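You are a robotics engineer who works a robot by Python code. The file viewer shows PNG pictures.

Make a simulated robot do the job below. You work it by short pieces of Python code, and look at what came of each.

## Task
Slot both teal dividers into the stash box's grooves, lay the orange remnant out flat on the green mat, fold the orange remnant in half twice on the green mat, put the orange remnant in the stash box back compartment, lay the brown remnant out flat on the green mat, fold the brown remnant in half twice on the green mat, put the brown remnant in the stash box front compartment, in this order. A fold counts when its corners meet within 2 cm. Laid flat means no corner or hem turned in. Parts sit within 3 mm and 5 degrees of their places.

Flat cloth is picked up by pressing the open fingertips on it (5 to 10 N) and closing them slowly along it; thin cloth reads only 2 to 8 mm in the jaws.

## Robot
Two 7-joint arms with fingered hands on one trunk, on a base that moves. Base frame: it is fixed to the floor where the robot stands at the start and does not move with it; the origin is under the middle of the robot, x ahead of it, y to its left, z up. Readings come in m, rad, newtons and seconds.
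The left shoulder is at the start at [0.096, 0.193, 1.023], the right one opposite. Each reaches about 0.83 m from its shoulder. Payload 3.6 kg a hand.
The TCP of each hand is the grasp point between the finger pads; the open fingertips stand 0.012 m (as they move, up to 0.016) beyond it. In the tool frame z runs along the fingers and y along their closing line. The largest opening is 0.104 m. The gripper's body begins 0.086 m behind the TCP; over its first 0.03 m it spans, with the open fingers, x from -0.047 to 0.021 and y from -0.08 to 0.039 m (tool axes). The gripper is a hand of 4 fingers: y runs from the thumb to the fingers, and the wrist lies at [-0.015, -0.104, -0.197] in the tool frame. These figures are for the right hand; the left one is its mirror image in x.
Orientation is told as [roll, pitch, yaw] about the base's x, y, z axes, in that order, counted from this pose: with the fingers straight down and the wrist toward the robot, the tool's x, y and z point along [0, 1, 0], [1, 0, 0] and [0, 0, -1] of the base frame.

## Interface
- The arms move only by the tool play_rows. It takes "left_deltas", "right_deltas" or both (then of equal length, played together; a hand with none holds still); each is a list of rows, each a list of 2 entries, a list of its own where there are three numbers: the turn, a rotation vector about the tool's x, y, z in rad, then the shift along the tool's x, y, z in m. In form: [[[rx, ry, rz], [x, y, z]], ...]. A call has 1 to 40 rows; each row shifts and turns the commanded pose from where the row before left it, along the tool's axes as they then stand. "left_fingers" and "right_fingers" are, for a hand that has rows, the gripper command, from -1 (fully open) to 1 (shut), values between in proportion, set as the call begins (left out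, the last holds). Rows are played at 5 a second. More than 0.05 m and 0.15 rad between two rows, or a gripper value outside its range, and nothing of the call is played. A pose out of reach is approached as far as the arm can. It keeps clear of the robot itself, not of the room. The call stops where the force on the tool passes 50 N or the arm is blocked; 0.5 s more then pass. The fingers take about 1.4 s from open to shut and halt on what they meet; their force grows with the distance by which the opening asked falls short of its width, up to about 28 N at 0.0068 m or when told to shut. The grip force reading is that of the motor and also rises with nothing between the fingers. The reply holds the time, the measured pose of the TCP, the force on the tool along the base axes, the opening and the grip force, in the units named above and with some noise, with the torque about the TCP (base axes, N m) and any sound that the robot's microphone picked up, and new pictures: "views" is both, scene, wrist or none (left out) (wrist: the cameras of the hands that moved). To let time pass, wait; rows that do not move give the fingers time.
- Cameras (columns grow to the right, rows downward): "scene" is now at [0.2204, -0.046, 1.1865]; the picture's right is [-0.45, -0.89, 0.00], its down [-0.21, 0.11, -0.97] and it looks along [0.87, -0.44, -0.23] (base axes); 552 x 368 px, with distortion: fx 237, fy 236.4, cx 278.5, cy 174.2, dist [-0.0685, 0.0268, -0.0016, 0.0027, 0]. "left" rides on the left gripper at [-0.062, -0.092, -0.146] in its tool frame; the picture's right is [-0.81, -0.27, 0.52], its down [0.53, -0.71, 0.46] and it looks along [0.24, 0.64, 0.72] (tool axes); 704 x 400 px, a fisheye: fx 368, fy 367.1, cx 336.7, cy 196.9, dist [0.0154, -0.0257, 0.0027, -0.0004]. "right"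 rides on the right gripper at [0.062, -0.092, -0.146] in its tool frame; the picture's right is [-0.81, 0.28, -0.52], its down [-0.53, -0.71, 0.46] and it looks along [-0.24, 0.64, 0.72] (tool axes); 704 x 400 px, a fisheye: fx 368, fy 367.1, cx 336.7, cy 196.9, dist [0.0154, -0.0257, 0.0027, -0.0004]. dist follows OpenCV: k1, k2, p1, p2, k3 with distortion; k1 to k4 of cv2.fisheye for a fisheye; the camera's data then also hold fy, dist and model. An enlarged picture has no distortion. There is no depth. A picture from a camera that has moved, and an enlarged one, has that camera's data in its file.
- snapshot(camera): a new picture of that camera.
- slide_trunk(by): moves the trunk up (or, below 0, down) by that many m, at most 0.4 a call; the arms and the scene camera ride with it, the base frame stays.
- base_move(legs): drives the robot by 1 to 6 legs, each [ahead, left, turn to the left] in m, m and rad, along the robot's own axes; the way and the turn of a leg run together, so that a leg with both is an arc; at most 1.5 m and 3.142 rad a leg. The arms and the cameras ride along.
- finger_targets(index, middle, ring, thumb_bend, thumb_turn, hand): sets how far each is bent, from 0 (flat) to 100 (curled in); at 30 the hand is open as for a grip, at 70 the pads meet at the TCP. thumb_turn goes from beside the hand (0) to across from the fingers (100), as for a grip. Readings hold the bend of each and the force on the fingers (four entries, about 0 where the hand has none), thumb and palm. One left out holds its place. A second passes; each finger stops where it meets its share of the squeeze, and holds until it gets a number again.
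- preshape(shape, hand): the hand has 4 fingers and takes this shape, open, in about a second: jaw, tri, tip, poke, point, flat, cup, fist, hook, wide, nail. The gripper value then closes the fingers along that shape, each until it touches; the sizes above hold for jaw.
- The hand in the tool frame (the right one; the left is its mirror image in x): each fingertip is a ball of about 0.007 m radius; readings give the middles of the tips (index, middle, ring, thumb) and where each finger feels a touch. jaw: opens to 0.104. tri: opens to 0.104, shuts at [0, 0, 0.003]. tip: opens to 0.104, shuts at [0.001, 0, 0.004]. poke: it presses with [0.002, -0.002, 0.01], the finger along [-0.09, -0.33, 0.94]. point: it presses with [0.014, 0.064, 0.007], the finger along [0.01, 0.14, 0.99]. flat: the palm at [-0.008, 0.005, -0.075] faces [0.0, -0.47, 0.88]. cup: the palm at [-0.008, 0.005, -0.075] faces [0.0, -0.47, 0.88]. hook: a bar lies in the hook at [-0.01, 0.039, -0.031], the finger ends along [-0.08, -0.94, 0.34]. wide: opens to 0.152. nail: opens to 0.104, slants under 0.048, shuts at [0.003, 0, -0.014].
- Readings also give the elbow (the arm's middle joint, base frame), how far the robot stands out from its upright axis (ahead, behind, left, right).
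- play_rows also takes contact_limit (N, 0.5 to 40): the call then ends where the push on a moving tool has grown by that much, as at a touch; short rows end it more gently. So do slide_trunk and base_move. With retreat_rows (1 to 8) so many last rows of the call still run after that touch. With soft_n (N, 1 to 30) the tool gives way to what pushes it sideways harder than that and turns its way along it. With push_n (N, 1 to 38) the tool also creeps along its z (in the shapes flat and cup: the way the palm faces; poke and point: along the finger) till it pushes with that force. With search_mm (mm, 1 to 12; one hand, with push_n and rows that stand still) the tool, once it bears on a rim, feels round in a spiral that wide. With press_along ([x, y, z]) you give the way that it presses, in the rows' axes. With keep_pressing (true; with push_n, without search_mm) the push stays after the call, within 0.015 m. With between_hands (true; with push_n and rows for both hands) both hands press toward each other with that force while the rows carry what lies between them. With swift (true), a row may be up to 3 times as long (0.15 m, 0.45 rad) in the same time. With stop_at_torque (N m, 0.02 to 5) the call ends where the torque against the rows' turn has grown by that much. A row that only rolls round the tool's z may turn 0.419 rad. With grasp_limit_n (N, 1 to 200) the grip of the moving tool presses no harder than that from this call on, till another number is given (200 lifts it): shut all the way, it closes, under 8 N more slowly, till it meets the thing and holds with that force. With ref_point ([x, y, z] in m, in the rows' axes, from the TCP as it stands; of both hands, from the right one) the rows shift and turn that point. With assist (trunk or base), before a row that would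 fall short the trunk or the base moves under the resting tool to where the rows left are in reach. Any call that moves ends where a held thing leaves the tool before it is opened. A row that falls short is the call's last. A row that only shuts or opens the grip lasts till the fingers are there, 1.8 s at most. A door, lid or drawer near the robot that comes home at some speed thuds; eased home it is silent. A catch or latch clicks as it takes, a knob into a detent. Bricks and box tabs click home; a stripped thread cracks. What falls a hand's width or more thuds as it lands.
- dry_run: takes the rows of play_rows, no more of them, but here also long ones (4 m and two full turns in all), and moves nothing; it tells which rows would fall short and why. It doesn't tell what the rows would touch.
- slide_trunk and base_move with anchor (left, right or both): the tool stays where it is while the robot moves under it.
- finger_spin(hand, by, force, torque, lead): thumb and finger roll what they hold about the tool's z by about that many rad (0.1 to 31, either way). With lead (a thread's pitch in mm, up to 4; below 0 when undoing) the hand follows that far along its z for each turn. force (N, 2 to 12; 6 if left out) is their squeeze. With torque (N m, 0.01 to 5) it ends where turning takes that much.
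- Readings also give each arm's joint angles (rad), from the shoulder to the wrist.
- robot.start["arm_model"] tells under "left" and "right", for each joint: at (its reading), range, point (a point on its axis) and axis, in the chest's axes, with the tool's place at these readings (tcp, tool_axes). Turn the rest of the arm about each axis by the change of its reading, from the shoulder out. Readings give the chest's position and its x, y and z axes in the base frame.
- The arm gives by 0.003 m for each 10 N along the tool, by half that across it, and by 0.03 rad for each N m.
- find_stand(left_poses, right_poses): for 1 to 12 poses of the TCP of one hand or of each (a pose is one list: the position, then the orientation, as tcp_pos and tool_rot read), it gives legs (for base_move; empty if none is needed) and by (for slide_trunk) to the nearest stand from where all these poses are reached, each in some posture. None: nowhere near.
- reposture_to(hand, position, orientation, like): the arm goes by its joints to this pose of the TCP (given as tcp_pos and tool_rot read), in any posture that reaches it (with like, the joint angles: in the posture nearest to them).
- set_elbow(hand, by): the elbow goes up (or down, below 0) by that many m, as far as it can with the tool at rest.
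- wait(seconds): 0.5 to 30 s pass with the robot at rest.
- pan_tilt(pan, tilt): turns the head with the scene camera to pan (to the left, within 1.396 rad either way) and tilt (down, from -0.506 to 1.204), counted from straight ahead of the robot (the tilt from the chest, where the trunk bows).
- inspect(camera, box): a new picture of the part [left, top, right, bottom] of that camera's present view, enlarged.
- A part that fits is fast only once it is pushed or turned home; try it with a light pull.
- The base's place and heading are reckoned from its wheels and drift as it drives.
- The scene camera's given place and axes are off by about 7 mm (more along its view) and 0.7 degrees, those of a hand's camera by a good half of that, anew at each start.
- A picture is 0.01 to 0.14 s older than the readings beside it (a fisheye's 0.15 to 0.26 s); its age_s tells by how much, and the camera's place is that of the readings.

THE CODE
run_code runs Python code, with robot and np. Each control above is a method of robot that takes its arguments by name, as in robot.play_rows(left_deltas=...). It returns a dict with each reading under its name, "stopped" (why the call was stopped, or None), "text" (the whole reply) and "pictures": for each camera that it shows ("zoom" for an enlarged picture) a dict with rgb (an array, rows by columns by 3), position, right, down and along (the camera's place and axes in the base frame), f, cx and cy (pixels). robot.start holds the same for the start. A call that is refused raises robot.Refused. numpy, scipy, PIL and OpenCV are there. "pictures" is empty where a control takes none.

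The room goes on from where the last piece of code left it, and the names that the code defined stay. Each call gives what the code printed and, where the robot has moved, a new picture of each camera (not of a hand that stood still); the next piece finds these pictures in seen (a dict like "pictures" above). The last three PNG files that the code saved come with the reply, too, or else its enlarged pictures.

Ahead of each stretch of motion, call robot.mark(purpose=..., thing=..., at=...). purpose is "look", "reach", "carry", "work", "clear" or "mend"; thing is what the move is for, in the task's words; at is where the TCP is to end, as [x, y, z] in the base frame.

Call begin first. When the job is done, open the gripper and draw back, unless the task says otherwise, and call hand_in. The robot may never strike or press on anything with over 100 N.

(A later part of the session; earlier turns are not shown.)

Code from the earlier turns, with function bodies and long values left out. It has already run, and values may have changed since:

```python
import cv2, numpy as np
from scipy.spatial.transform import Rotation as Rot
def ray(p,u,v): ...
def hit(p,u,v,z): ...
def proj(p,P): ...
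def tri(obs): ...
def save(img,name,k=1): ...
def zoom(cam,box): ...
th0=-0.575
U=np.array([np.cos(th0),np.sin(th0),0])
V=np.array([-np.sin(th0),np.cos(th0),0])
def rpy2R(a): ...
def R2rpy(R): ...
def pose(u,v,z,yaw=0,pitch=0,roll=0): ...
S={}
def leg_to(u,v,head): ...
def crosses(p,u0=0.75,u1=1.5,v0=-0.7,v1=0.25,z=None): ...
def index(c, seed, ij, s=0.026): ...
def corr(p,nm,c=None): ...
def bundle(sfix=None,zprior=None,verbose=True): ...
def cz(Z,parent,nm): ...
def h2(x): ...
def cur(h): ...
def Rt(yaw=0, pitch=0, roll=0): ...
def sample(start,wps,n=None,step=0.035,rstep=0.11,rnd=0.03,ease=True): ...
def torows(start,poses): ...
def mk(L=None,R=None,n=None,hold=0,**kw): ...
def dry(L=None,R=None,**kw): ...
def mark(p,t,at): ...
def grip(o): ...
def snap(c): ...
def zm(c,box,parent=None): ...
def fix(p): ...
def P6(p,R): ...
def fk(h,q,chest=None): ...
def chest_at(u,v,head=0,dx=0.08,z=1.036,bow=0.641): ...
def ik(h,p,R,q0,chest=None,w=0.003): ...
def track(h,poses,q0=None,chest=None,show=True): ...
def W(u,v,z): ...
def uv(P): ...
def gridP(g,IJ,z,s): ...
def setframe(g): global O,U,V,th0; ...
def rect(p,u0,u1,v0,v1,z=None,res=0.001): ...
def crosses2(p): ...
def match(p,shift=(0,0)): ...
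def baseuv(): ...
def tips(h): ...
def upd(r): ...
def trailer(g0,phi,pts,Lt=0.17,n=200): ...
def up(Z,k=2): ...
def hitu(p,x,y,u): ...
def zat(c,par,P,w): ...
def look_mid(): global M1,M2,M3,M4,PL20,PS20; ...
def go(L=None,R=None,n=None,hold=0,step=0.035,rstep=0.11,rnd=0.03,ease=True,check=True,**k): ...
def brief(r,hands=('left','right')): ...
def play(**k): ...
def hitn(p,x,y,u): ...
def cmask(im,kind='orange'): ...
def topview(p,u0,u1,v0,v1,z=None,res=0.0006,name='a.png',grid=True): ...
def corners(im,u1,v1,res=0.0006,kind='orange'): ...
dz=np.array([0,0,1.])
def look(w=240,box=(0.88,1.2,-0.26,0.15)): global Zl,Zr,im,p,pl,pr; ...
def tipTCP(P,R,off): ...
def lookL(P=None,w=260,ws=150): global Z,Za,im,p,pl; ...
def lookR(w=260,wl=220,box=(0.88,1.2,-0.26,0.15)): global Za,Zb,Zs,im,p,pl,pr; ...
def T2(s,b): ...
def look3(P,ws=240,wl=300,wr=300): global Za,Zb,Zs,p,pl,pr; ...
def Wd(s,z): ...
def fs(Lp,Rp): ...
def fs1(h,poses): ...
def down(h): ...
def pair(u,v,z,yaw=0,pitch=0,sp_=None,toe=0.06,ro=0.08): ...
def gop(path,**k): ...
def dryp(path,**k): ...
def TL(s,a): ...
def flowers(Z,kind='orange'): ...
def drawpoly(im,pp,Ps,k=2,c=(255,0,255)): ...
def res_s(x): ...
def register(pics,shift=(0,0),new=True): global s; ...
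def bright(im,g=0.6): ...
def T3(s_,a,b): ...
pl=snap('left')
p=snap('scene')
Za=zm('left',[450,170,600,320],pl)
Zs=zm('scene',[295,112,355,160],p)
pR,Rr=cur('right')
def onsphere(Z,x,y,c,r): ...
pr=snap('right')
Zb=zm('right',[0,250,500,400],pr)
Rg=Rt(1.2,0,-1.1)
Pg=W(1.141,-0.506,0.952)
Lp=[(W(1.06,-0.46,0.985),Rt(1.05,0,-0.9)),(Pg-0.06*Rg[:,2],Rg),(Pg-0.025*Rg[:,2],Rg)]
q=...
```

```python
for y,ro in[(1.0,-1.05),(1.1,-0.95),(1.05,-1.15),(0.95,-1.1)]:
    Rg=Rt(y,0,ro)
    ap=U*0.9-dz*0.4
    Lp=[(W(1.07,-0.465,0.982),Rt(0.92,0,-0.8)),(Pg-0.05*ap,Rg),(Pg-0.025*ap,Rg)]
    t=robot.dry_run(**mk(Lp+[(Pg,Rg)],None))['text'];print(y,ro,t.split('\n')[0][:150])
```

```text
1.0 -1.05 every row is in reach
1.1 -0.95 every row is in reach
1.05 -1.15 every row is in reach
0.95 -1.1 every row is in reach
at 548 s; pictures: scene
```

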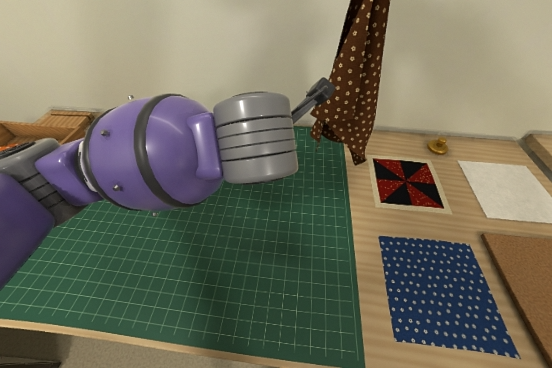

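```python
Rg=Rt(1.05,0,-1.12)
Lp=[(W(1.07,-0.465,0.982),Rt(0.92,0,-0.8)),(Pg-0.05*ap,Rg),(Pg-0.025*ap,Rg),(Pg,Rg)]
mark('reach','brown remnant',Pg)
go(L=Lp,step=0.015,rnd=0.02,hold=2)
tips('left')
pl=snap('left');p=snap('scene');pr=snap('right')
Za=zat('left',pl,Pg,200);Zb=zm('right',[150,300,400,400],pr);Zs=zat('scene',p,Pg,100)
save(np.hstack([bright(Za['rgb']),bright(Zb['rgb'])]),'a.png');save(bright(Zs['rgb']),'b.png',2)
```

```text
t 551.6 stopped None
left [ 1.1421 -0.5051  0.953 ] F [0.2, -0.2, 0.1] open 0.0492 gf 0.1 ff [0.1, 0.1, 0.0, 0.0, 0.1, 0.1] elb [ 0.87 -0.23  0.98] q [ 1.34  0.22 -1.35  1.85 -0.32 -1.68  2.67]
>> ['stops so far: 1, the hardest at 62 N']
tips uv [[1.1652, -0.4818, 0.9593], [1.1575, -0.4769, 0.9434], [1.0851, -0.4798, 0.9552], [1.1274, -0.5354, 0.9519]]
at 553 s; pictures: scene, left, a.png, b.png
```

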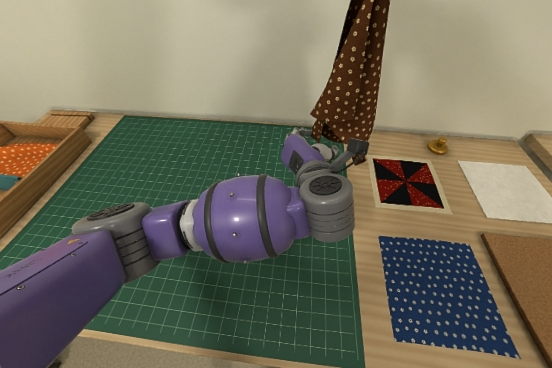

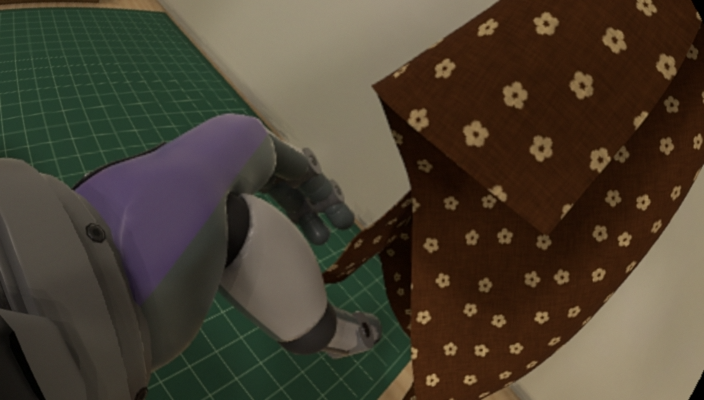

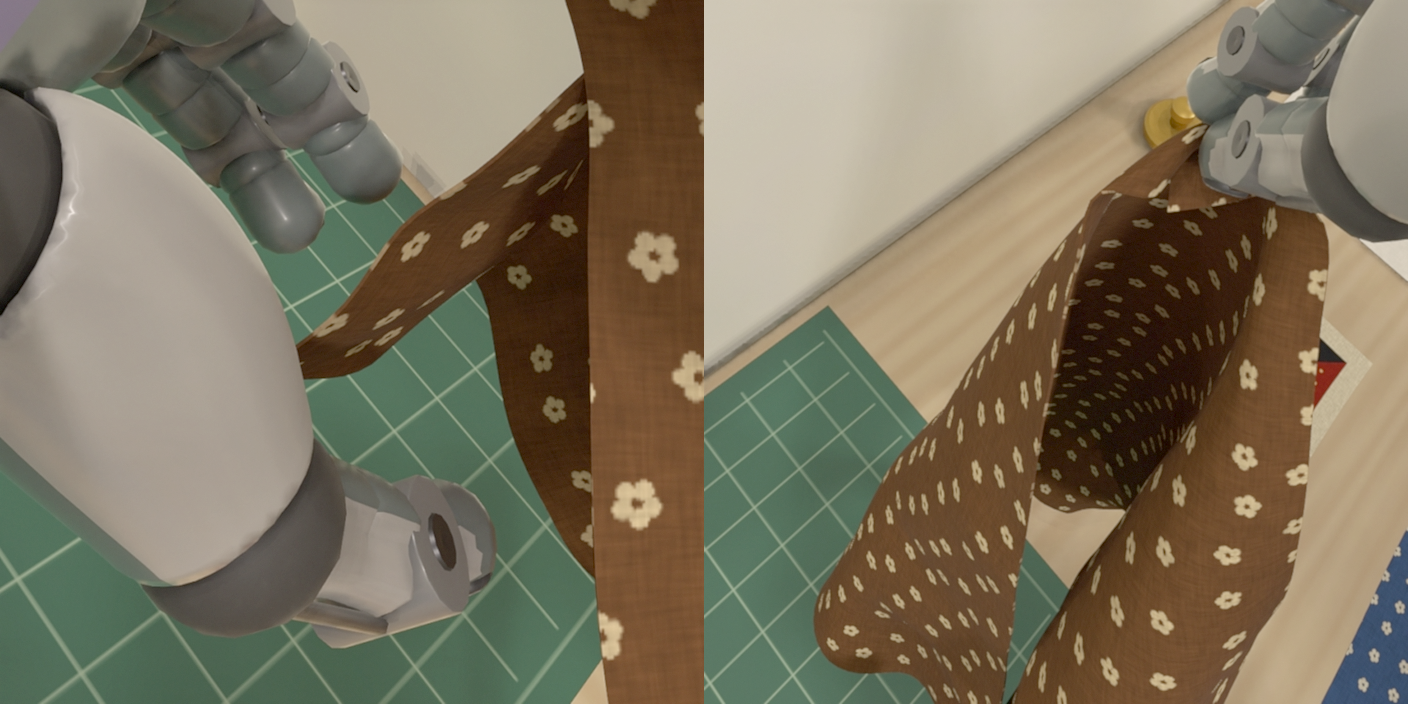

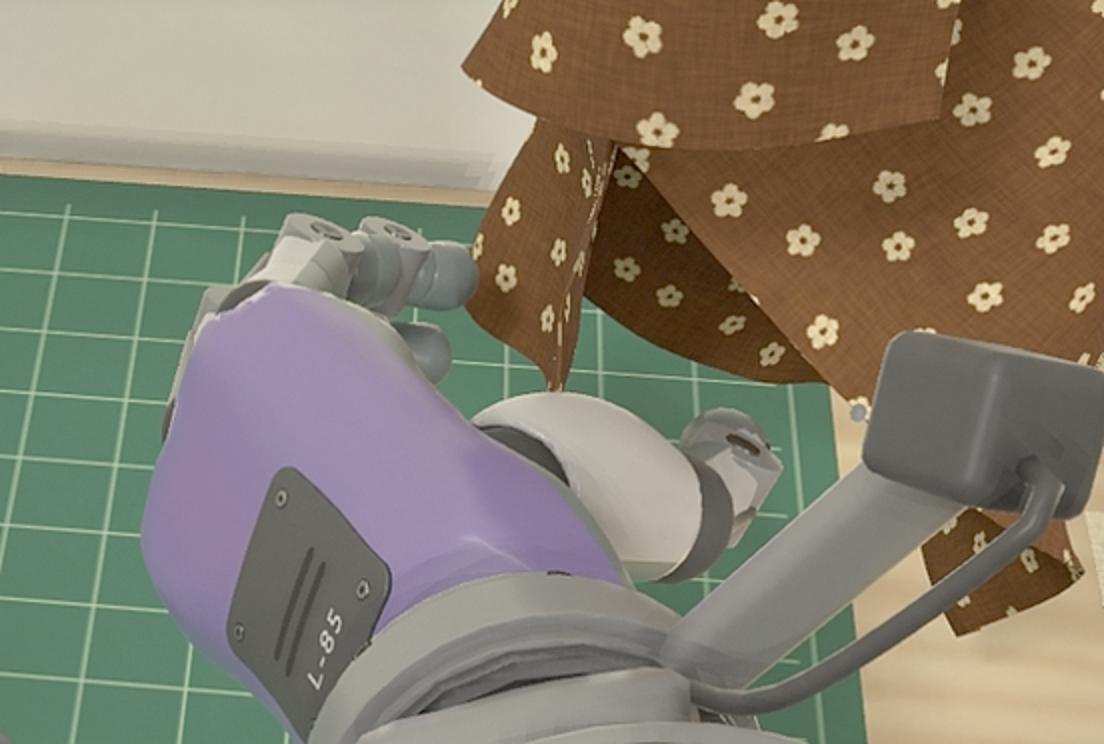

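```python
for P in [(1.126,-0.503,0.931),(1.1305,-0.5065,0.957),(1.1691,-0.5086,0.9284)]: print(proj(Za,W(*P)))
print(proj(Za,cur('left')[0]))
Zb=zm('right',[0,250,500,400],pr);print(proj(Zb,cur('left')[0]))
print(TL((548,318),(388,318)),TL((560,252),(518,233)))
X,e=tri([(Za,335,322),(dict(position=W(0.752,-0.457,1.29),along=(W(1.1305,-0.5065,0.957)-W(0.752,-0.457,1.29))/np.linalg.norm(W(1.1305,-0.5065,0.957)-W(0.752,-0.457,1.29)),right=Zs['right'],down=Zs['down'],f=1000,cx=0,cy=0,**{k:Zs[k] for k in Zs if k in('fy','dist','model')}),0,0)]);print(uv(X),e)
save(bright(Zb['rgb']),'a.png')
```

```text
[221.1195 422.8815]
[332.149  336.4518]
[383.1209 356.2587]
[356.4245 317.4592]
[422.7389 465.5393]
(array([ 1.1635, -0.5057,  0.9444]), [0.0034, 0.0034]) (array([ 1.1742, -0.5085,  0.9617]), [0.004, 0.004])
[ 1.1273 -0.506   0.961 ] [0.0009, 0.0009]
at 555 s; pictures: a.png
```

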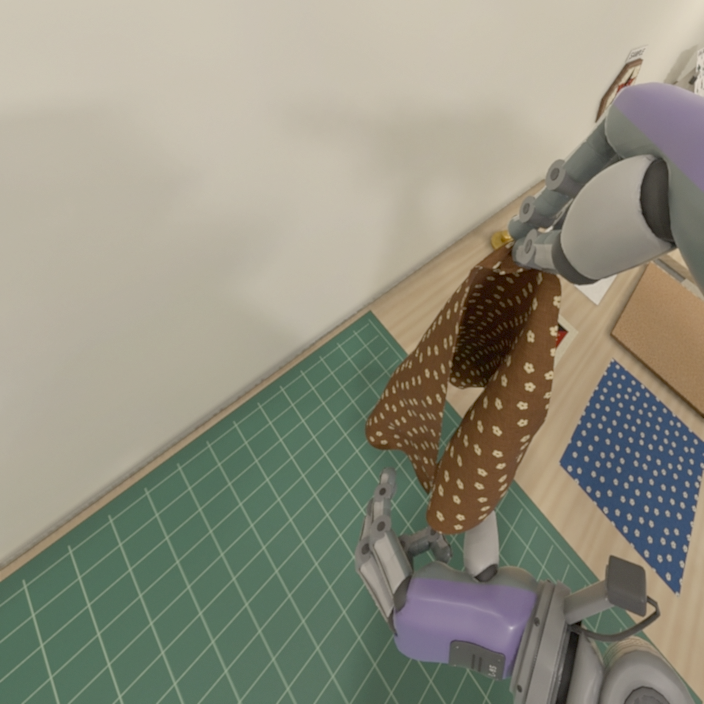

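```python
Pg=Pg+dz*0.003
mark('work','brown remnant',Pg)
go(L=[(Pg,Rg)],n=2,hold=5,left_fingers=1,grasp_limit_n=14)
pl=snap('left');p=snap('scene')
Za=zat('left',pl,Pg,200);Zs=zat('scene',p,Pg,100)
save(bright(Za['rgb']),'a.png');save(bright(Zs['rgb']),'b.png',2)
pL,Rl=cur('left');pR,Rr=cur('right');print(np.linalg.norm(pL-pR))
```

```text
t 556.5 stopped None
left [ 1.1411 -0.5058  0.9533] F [0.7, 0.7, -0.5] open 0.0003 gf 0.1 ff [0.0, 0.0, 0.0, 0.1, 0.0, 0.1] elb [ 0.87 -0.22  0.99] q [ 1.33  0.22 -1.35  1.86 -0.33 -1.68  2.68]
>> ['stops so far: 1, the hardest at 62 N']
0.3232999381379464
at 557 s; pictures: scene, left, a.png, b.png
```

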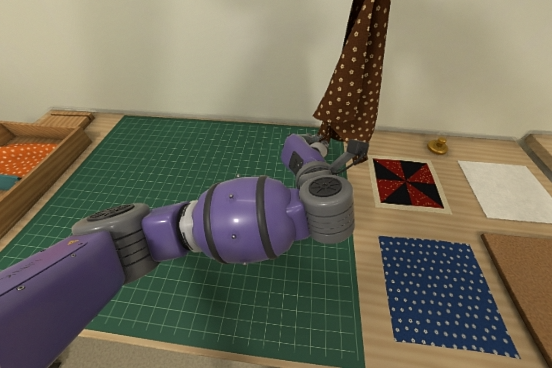

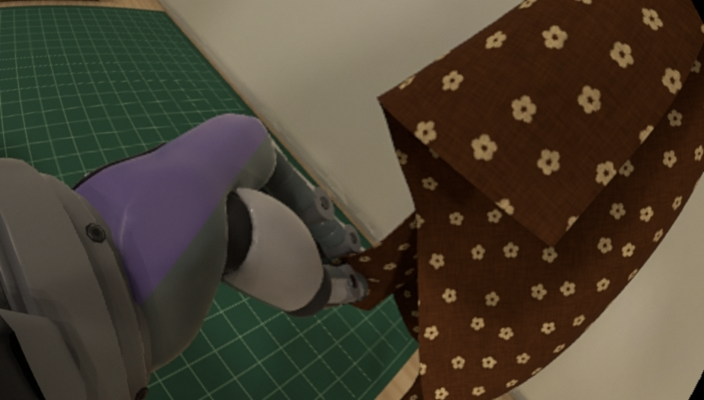

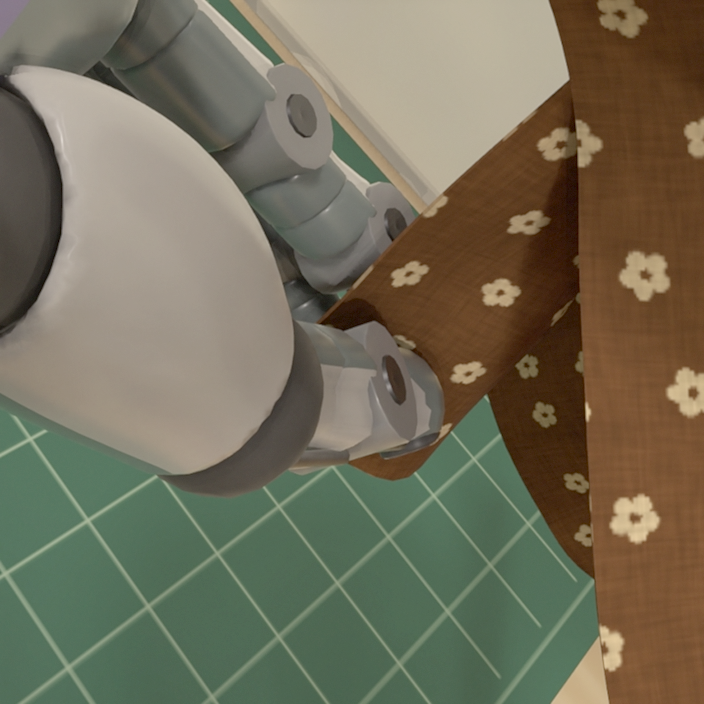

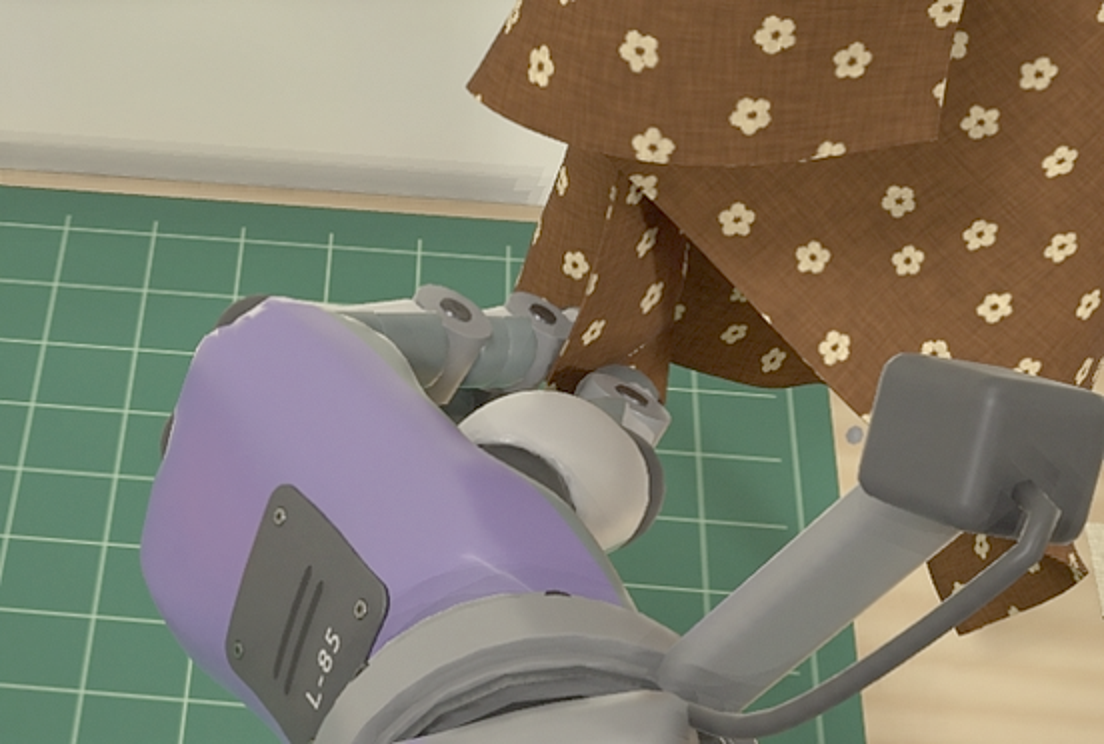

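```python
def wide(u,v,z,d,pitch,yaw=0.0,ro=0.05):
    e=-np.sin(yaw)*U+np.cos(yaw)*V
    return (W(u,v,z)+d/2*e,Rt(yaw,pitch,-ro)),(W(u,v,z)-d/2*e,Rt(yaw,pitch,ro))
(a,Ra),(b,Rb)=wide(1.16,-0.44,1.15,0.305,0.3,0.05)
Lp=[(W(1.145,-0.45,0.985),Rt(0.8,0.03,-0.9)),(W(1.155,-0.35,1.06),Rt(0.4,0.15,-0.45)),(a,Ra)]
Rp=[(W(1.168,-0.565,1.265),Rt(-0.85,0.22,0.25)),(W(1.168,-0.58,1.23),Rt(-0.4,0.26,0.15)),(b,Rb)]
print([round(float(np.linalg.norm(x[0]-y[0])),3) for x,y in zip(Lp,Rp)])
rows=mk(Lp,Rp,None,0,step=0.02,rstep=0.08,rnd=0.04)
def integ(h,rows):
    p_,R_=cur(h);out=[]
    for rv,t in rows:
        p_=p_+R_@np.array(t);R_=R_@Rot.from_rotvec(rv).as_matrix();out.append(p_)
    return np.array(out)
print(np.linalg.norm(integ('left',rows['left_deltas'])-integ('right',rows['right_deltas']),axis=1).round(3))
print(robot.dry_run(**rows)['text'].split('\n')[0])
```

```text
[0.304, 0.286, 0.305]
[0.32  0.316 0.313 0.309 0.305 0.301 0.296 0.292 0.287 0.284 0.282 0.281 0.28  0.279 0.278 0.278 0.28  0.283 0.287 0.292 0.298 0.305]
every row is in reach
at 560 s; pictures: scene
```

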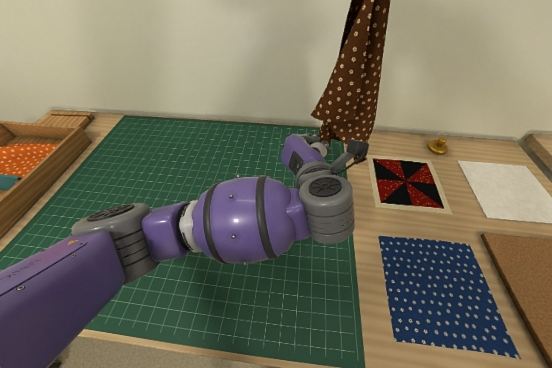

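```python
(a,Ra),(b,Rb)=wide(1.16,-0.43,1.16,0.308,0.3,0.05)
Lp=[(W(1.145,-0.45,0.99),Rt(0.8,0.03,-0.9)),(W(1.155,-0.33,1.09),Rt(0.4,0.15,-0.45)),(a,Ra)]
Rp=[(W(1.168,-0.555,1.275),Rt(-0.85,0.22,0.25)),(W(1.165,-0.565,1.255),Rt(-0.4,0.26,0.15)),(b,Rb)]
mark('work','brown remnant',a)
go(L=Lp,R=Rp,step=0.02,rstep=0.08,rnd=0.04,hold=3)
look3(W(1.16,-0.43,1.03),ws=300,wl=400,wr=400)
save(np.hstack([bright(Za['rgb']),bright(Zb['rgb'])]),'a.png');save(bright(Zs['rgb']),'b.png',2)
```

```text
t 566.0 stopped None
left [ 1.151  -0.2766  1.1602] F [-0.1, 0.1, 0.1] open 0.0003 gf 14.0 ff [0.0, 0.0, 0.1, 0.1, 0.0, 0.0] elb [ 0.85 -0.05  1.18] q [ 1.98  0.84 -1.04  1.95  0.92 -1.5   0.98]
right [ 1.1678 -0.5835  1.1593] F [0.2, -0.9, 0.4] open 0.0001 gf 15.5 ff [0.0, 0.0, 0.1, 0.0, 0.0, 0.0] elb [ 0.87 -0.86  1.28] q [ 2.48  0.85 -1.68  1.94  1.08 -1.22  1.23]
>> ['stops so far: 1, the hardest at 62 N']
at 568 s; pictures: scene, right, left, a.png, b.png
```

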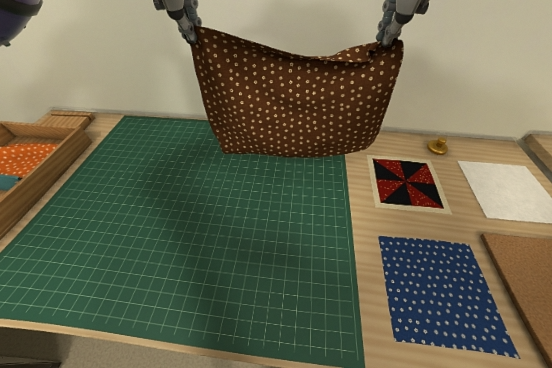

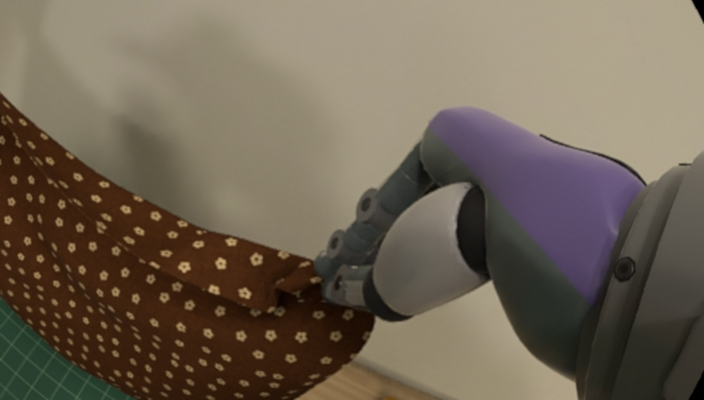

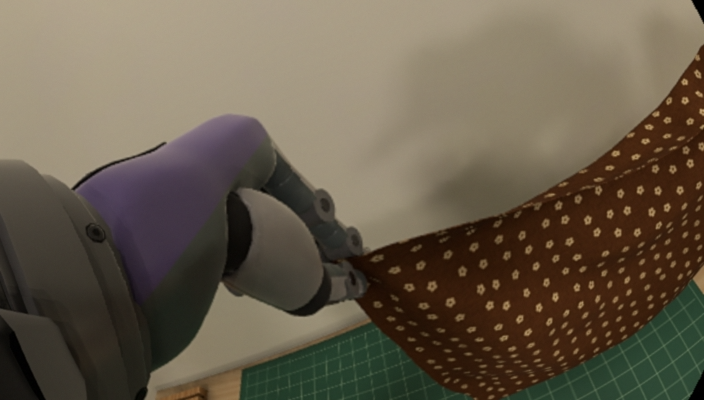

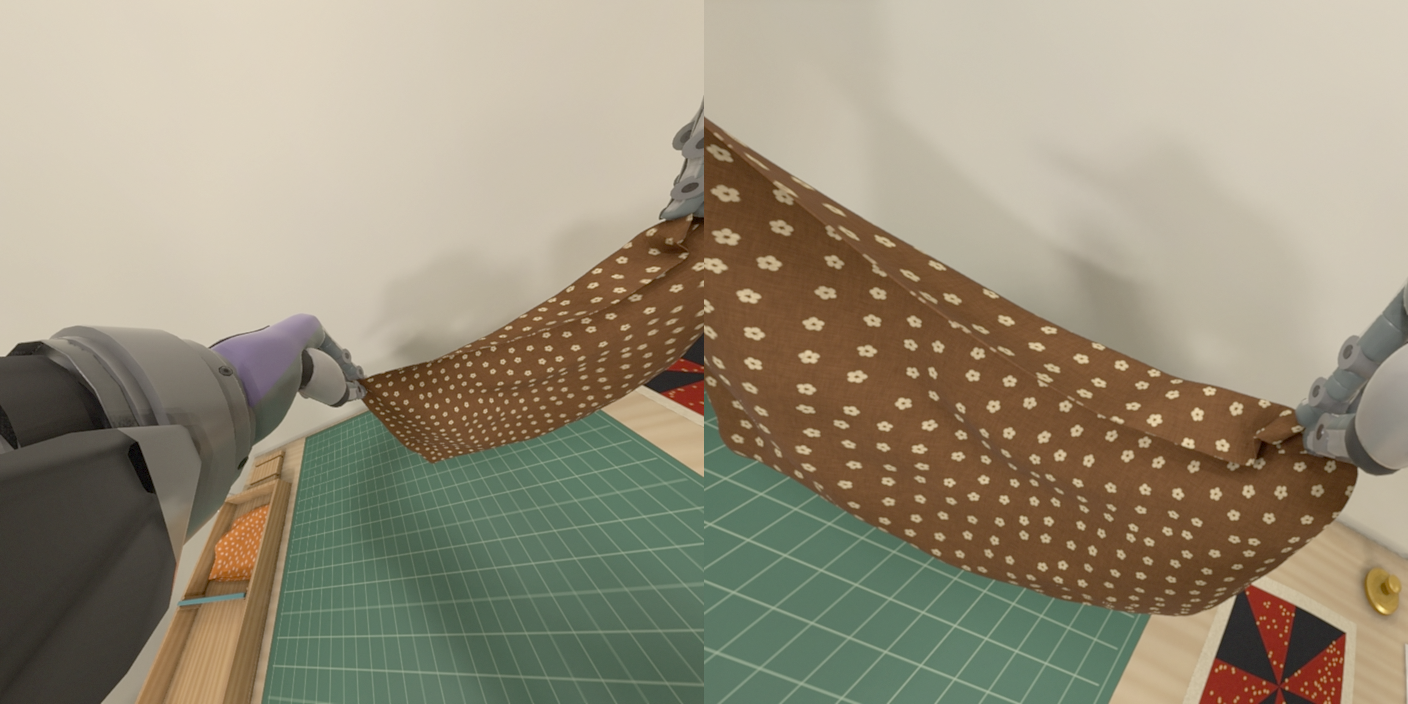

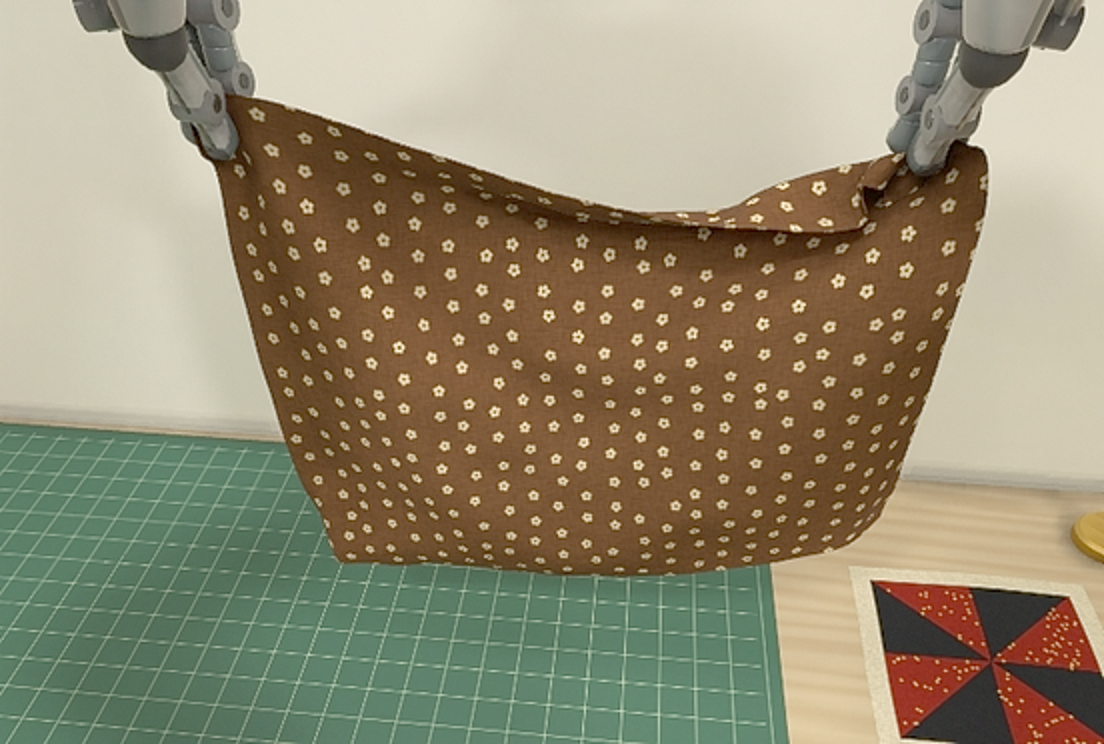

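```python
(a,Ra),(b,Rb)=wide(1.16,-0.43,1.16,0.335,0.3,0.05)
mark('work','brown remnant',a)
go(L=[(a,Ra)],R=[(b,Rt(-0.15,0.3,0.0))],n=5,hold=2,contact_limit=2.5)
print(np.linalg.norm(cur('left')[0]-cur('right')[0]))
pl=snap('left');p=snap('scene');pr=snap('right')
Za=zm('left',[450,60,704,300],pl);Zb=zm('right',[100,250,500,400],pr);Zs=zat('scene',p,W(1.16,-0.43,1.03),300)
save(np.hstack([bright(Za['rgb']),bright(Zb['rgb'])]),'a.png');save(bright(Zs['rgb']),'b.png',2)
```

```text
t 569.7 stopped None
left [ 1.1525 -0.2631  1.1599] F [-0.9, -1.5, -0.4] open 0.0003 gf 13.9 ff [0.0, 0.0, 0.0, 0.0, 0.0, 0.1] elb [ 0.84 -0.04  1.18] q [ 1.97  0.88 -1.02  1.95  0.94 -1.47  0.94]
right [ 1.1681 -0.5966  1.1605] F [0.8, 2.0, 0.0] open 0.0001 gf 15.0 ff [0.1, 0.0, 0.0, 0.0, 0.0, 0.0] elb [ 0.88 -0.84  1.29] q [ 2.53  0.77 -1.73  1.93  1.03 -1.41  1.39]
>> ['stops so far: 1, the hardest at 62 N']
0.3338898770552948
at 571 s; pictures: scene, right, left, a.png, b.png
```

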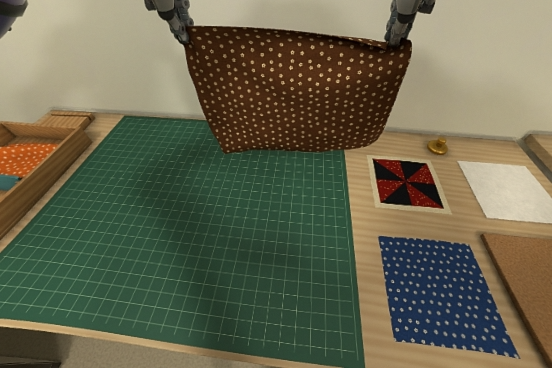

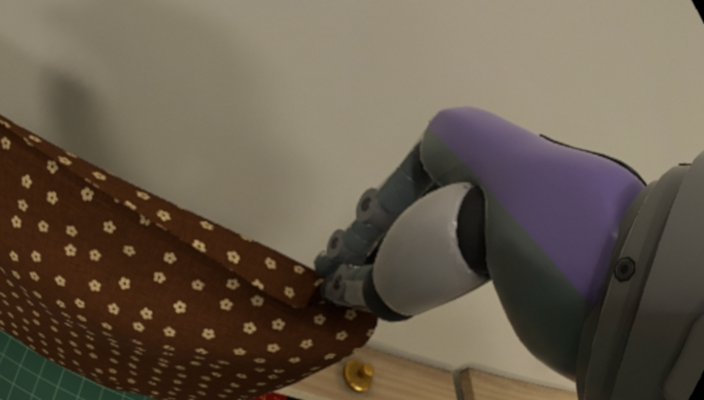

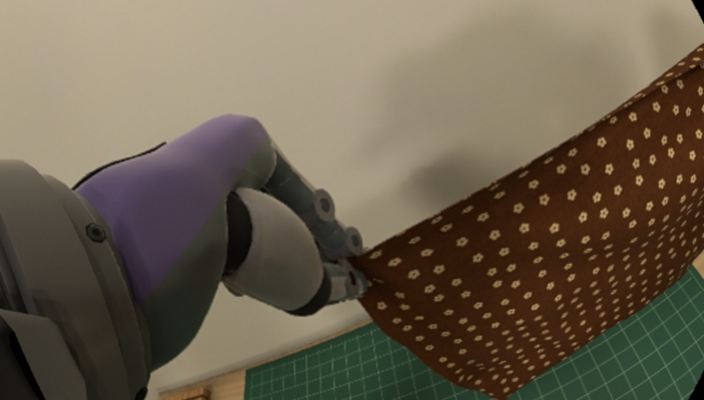

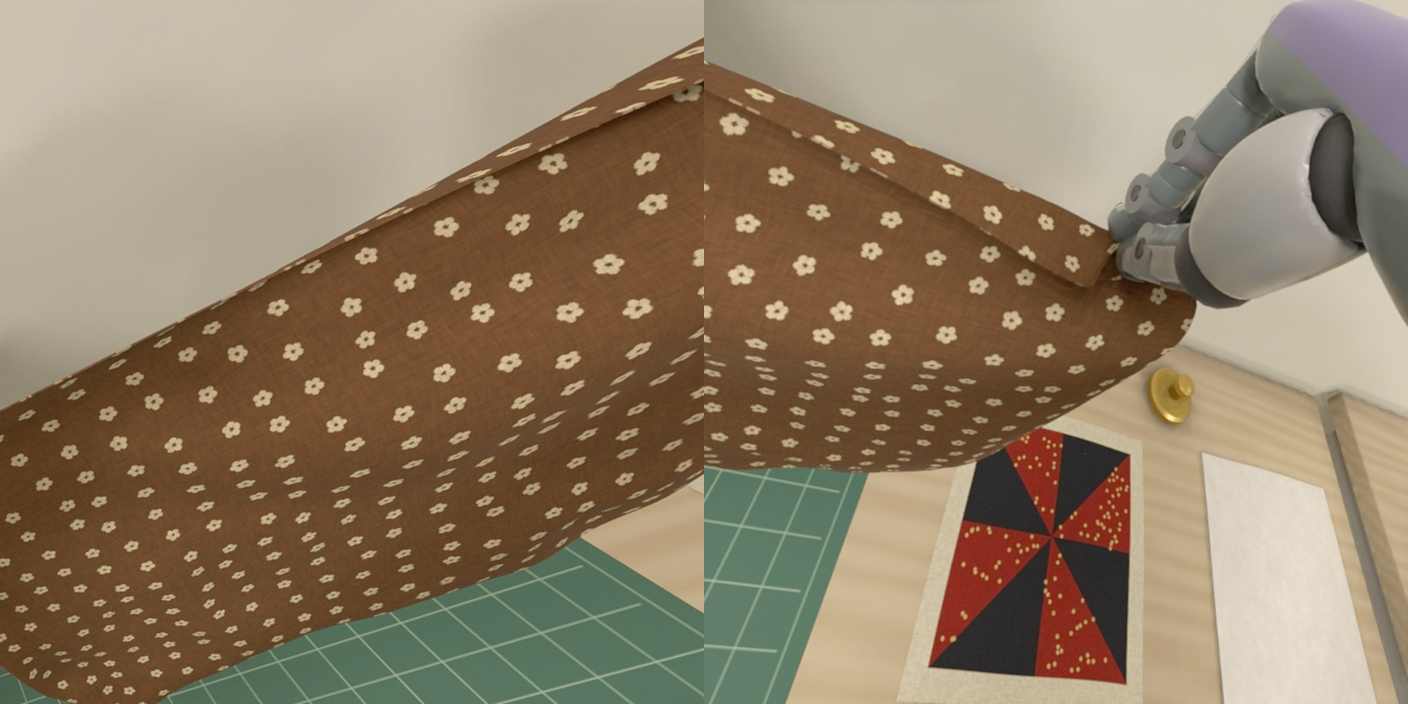

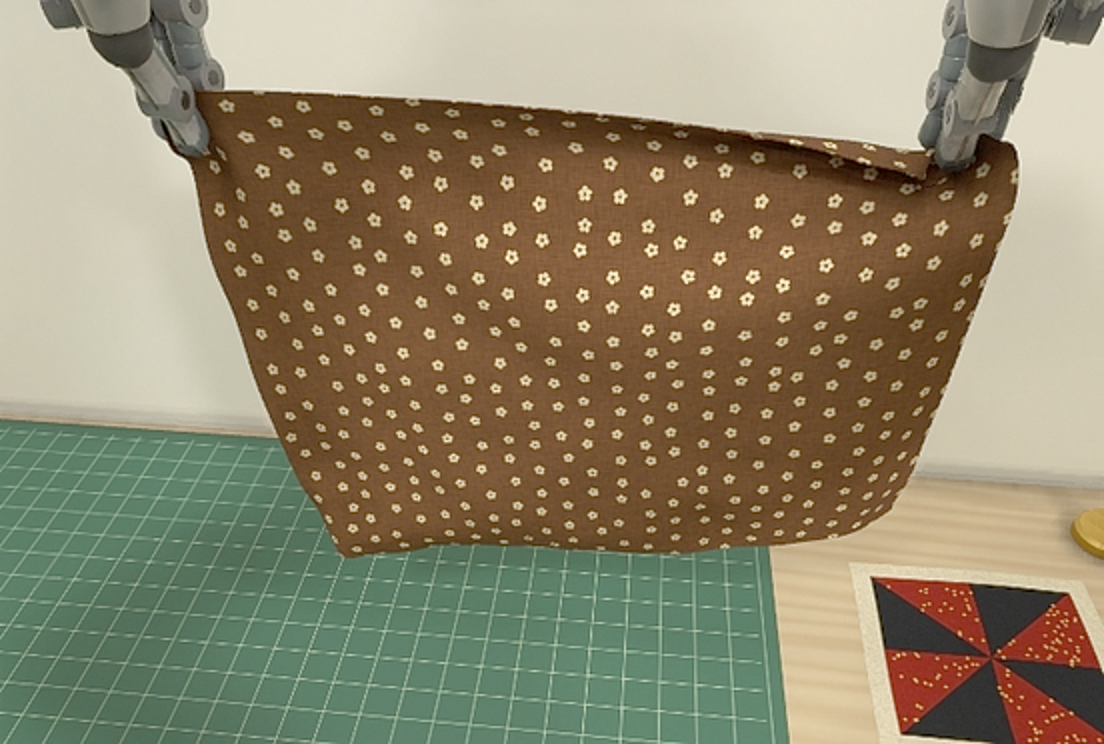

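```python
leg=leg_to(0.51,-0.245,th0+0.0);print(leg)
mark('carry','brown remnant',W(1.09,-0.40,1.16))
r=upd(robot.base_move(legs=[leg]));brief(r,['left','right']);print(baseuv(),r['stopped'])
p=snap('scene');register([p]);p=fix(p);print(baseuv())
def wpath(path,d=0.332):
    P=[wide(u,v,z,d,pt) for u,v,z,pt in path]
    return dict(L=[a for a,b in P],R=[(b[0],Rt(-0.12,x[3],0.0)) for (a,b),x in zip(P,path)])
vc=-0.245
path1=[(1.22,vc,1.14,0.5),(1.31,vc,1.115,0.7)]
path2=[(1.28,vc,1.075,0.65),(1.20,vc,1.0,0.55),(1.10,vc,0.925,0.42),(1.02,vc,0.88,0.3),(0.965,vc,0.865,0.2),(0.965,vc,0.836,0.1)]
print(robot.dry_run(**mk(**wpath(path1+path2)))['text'].split('\n')[:2])
```

```text
[-0.06069125029411831, 0.22625444094913338, -0.051007191840510946]
t 574.4 stopped None
left [ 1.0971 -0.0676  1.1604] F [-0.9, -1.9, -0.4] open 0.0003 gf 14.4 ff [0.1, 0.0, 0.0, 0.0, 0.0, 0.1] elb [0.8  0.17 1.18] q [ 1.97  0.87 -1.02  1.94  0.94 -1.47  0.94]
right [ 1.0956 -0.3988  1.1598] F [0.9, 2.2, -1.3] open 0.0001 gf 14.7 ff [0.0, 0.0, 0.0, 0.0, 0.1, 0.1] elb [ 0.79 -0.63  1.3 ] q [ 2.53  0.77 -1.73  1.93  1.03 -1.41  1.39]
[ 0.506  -0.2462 -0.001 ] None
scene 879 369 seen minus expected mm [-0.7494  2.4117] [1. 0.] [22. 28.]
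g [ 1.3554  0.1356 -0.001 ] rms 0.20280146582519895
[ 0.5065 -0.2473 -0.0039]
['every row is in reach', 'left fingertips at the last pose, as now bent (base frame): [[0.765, -0.594, 0.833], [0.772, -0.575, 0.832], [0.774, -0.554, 0.9], [0.763, -0.582, 0.832]]']
at 575 s; pictures: scene, right, left
```

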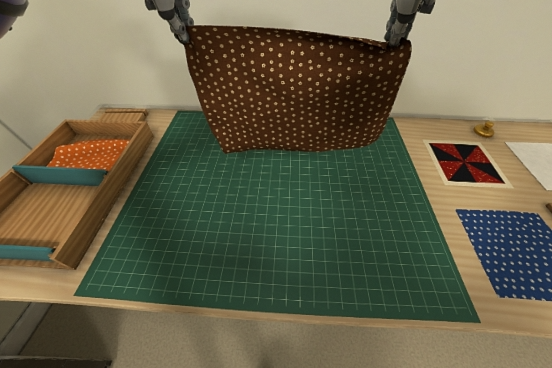

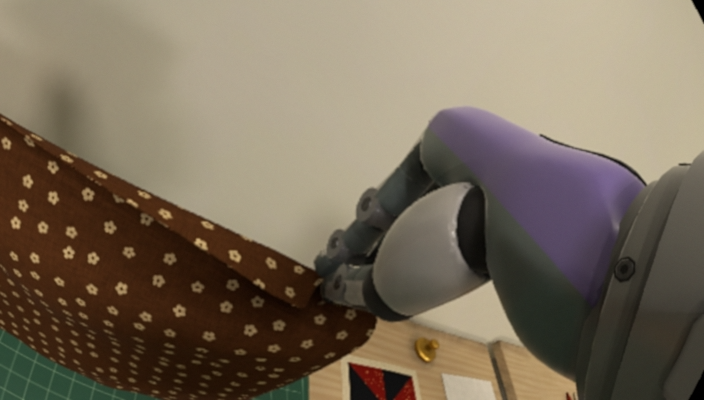

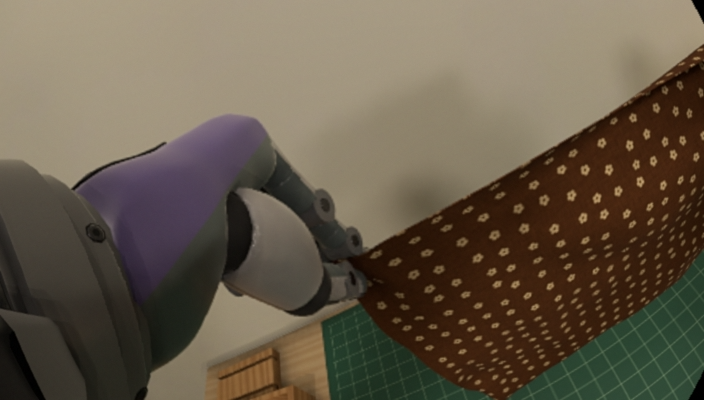

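```python
mark('work','brown remnant',wide(1.31,vc,1.115,0.332,0.7)[1][0])
go(**wpath([(1.21,vc,1.145,0.5),(1.305,vc,1.12,0.68)]),step=0.022,rnd=0.04,hold=2)
p=snap('scene');Zs=zat('scene',p,W(1.3,vc,0.98),240);save(bright(Zs['rgb']),'a.png',2)
mark('work','brown remnant',wide(1.10,vc,0.925,0.332,0.42)[1][0])
go(**wpath(path2[:3]),step=0.018,rnd=0.04,hold=1)
p=snap('scene');Zs=zat('scene',p,W(1.18,vc,0.86),280);save(bright(Zs['rgb']),'b.png',2)
```

```text
t 578.5 stopped None
left [ 1.305  -0.079   1.1195] F [-1.8, -1.4, -0.4] open 0.0003 gf 13.9 ff [0.0, 0.0, 0.1, 0.0, 0.0, 0.1] elb [0.86 0.09 1.13] q [ 1.86  0.55 -1.09  1.24  0.42 -0.78  0.88]
right [ 1.305  -0.4123  1.1221] F [1.4, 1.5, -0.1] open 0.0001 gf 14.9 ff [0.1, 0.1, 0.0, 0.0, 0.0, 0.0] elb [ 0.86 -0.57  1.22] q [ 2.24  0.5  -1.78  1.23  0.47 -0.83  1.42]
>> ['stops so far: 1, the hardest at 62 N']
t 583.7 stopped None
left [ 1.0993 -0.079   0.9265] F [-0.2, -1.3, 0.4] open 0.0003 gf 14.1 ff [0.0, 0.1, 0.0, 0.0, 0.0, 0.0] elb [0.75 0.18 1.05] q [ 1.37  0.92 -1.13  2.04  0.21 -1.1   1.25]
right [ 1.0995 -0.4094  0.9237] F [0.9, 1.0, 0.3] open 0.0001 gf 15.4 ff [0.0, 0.0, 0.0, 0.0, 0.1, 0.0] elb [ 0.8  -0.65  1.16] q [ 2.    0.83 -1.91  2.03  0.23 -1.23  1.76]
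>> ['stops so far: 1, the hardest at 62 N']
at 584 s; pictures: scene, right, left, a.png, b.png
```

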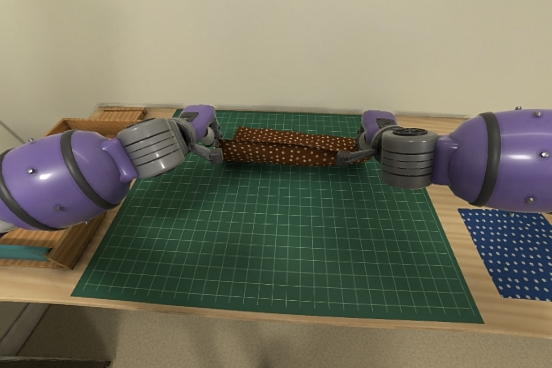

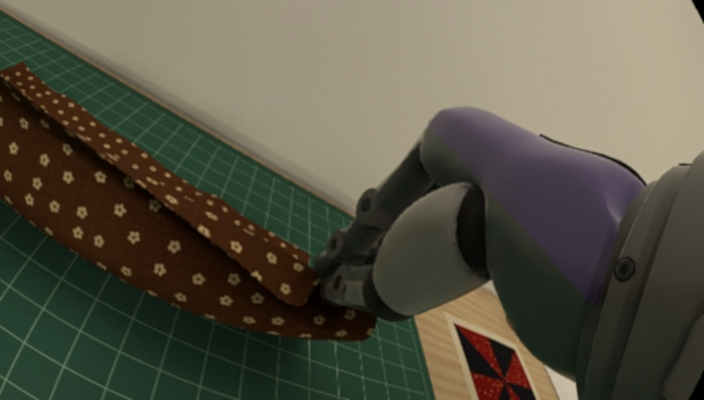

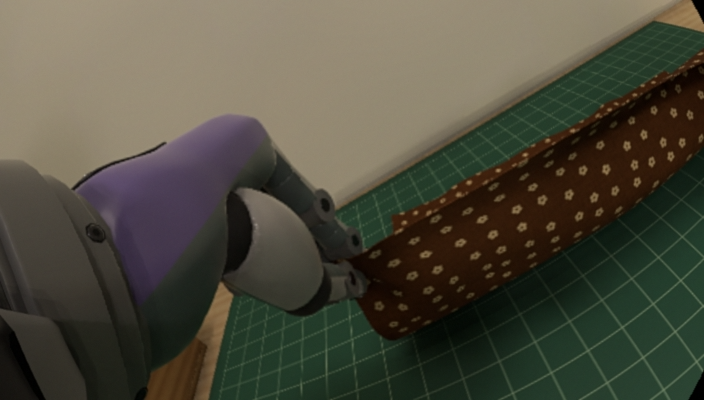

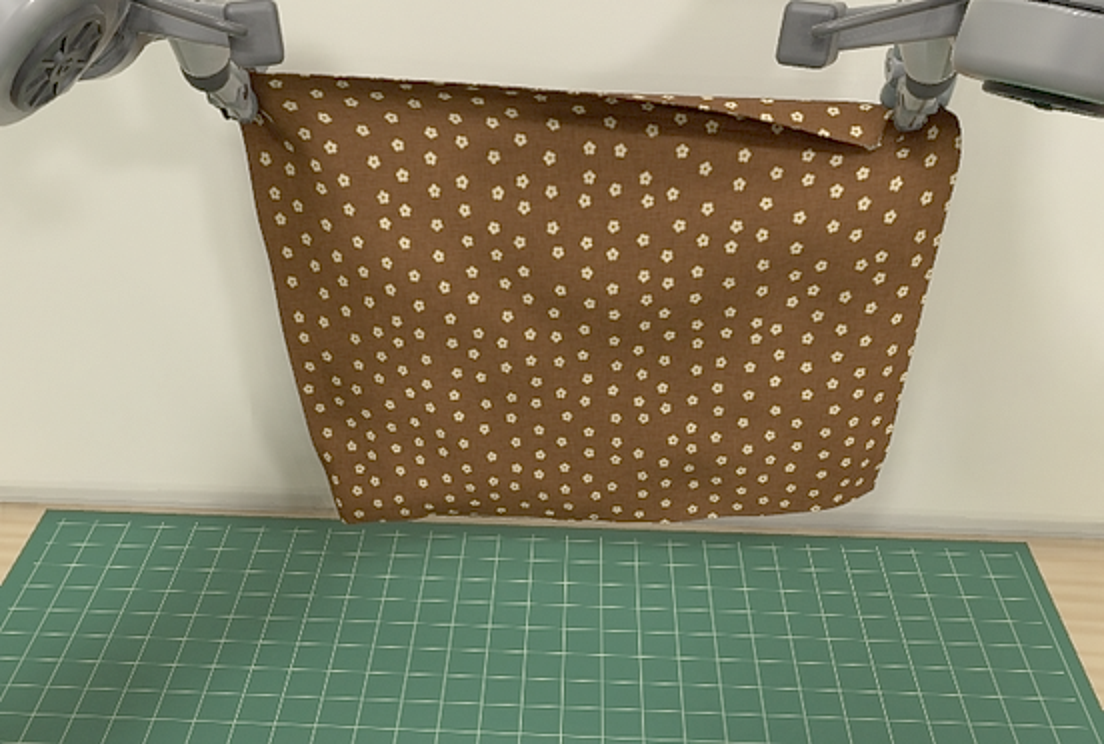

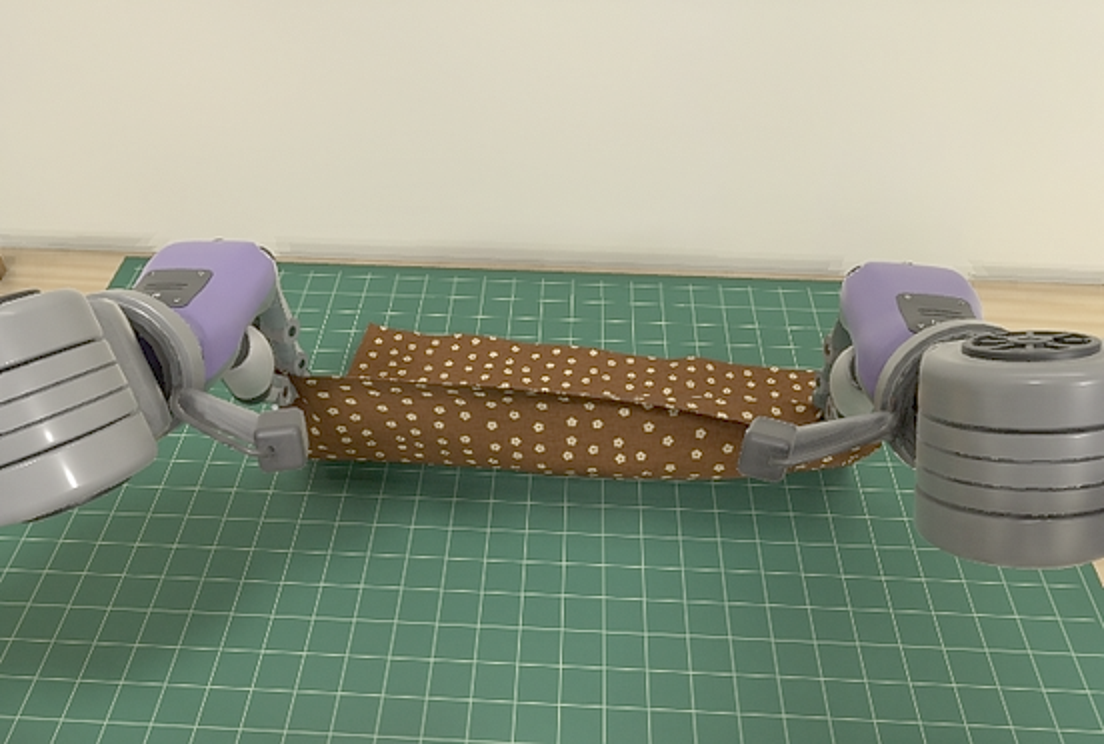

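```python
pp=[(1.03,vc,0.888,0.38),(0.98,vc,0.868,0.33)]
mark('work','brown remnant',wide(0.98,vc,0.868,0.332,0.33)[1][0])
go(**wpath(pp),step=0.018,rnd=0.03,hold=1)
p=snap('scene');Zs=zat('scene',p,W(1.10,vc,0.83),280);save(bright(Zs['rgb']),'b.png',2)
pl=snap('left');pr=snap('right');Za=zat('left',pl,cur('right')[0],130);Zb=zat('right',pr,cur('right')[0],170);save(np.hstack([bright(Za['rgb']),bright(Zb['rgb'])]),'a.png')
```

```text
t 587.0 stopped None
left [ 0.9803 -0.0784  0.8664] F [-0.2, -0.6, 0.0] open 0.0003 gf 13.9 ff [0.0, 0.0, 0.1, 0.0, 0.0, 0.0] elb [0.7  0.21 1.05] q [ 1.13  1.06 -1.2   2.35  0.02 -1.22  1.42]
right [ 0.9791 -0.4116  0.8701] F [0.3, 0.5, 0.5] open 0.0001 gf 15.0 ff [0.0, 0.0, 0.0, 0.0, 0.0, 0.1] elb [ 0.78 -0.67  1.13] q [ 1.86  0.93 -2.    2.34  0.08 -1.44  1.87]
>> ['stops so far: 1, the hardest at 62 N']
at 587 s; pictures: scene, right, left, b.png, a.png
```

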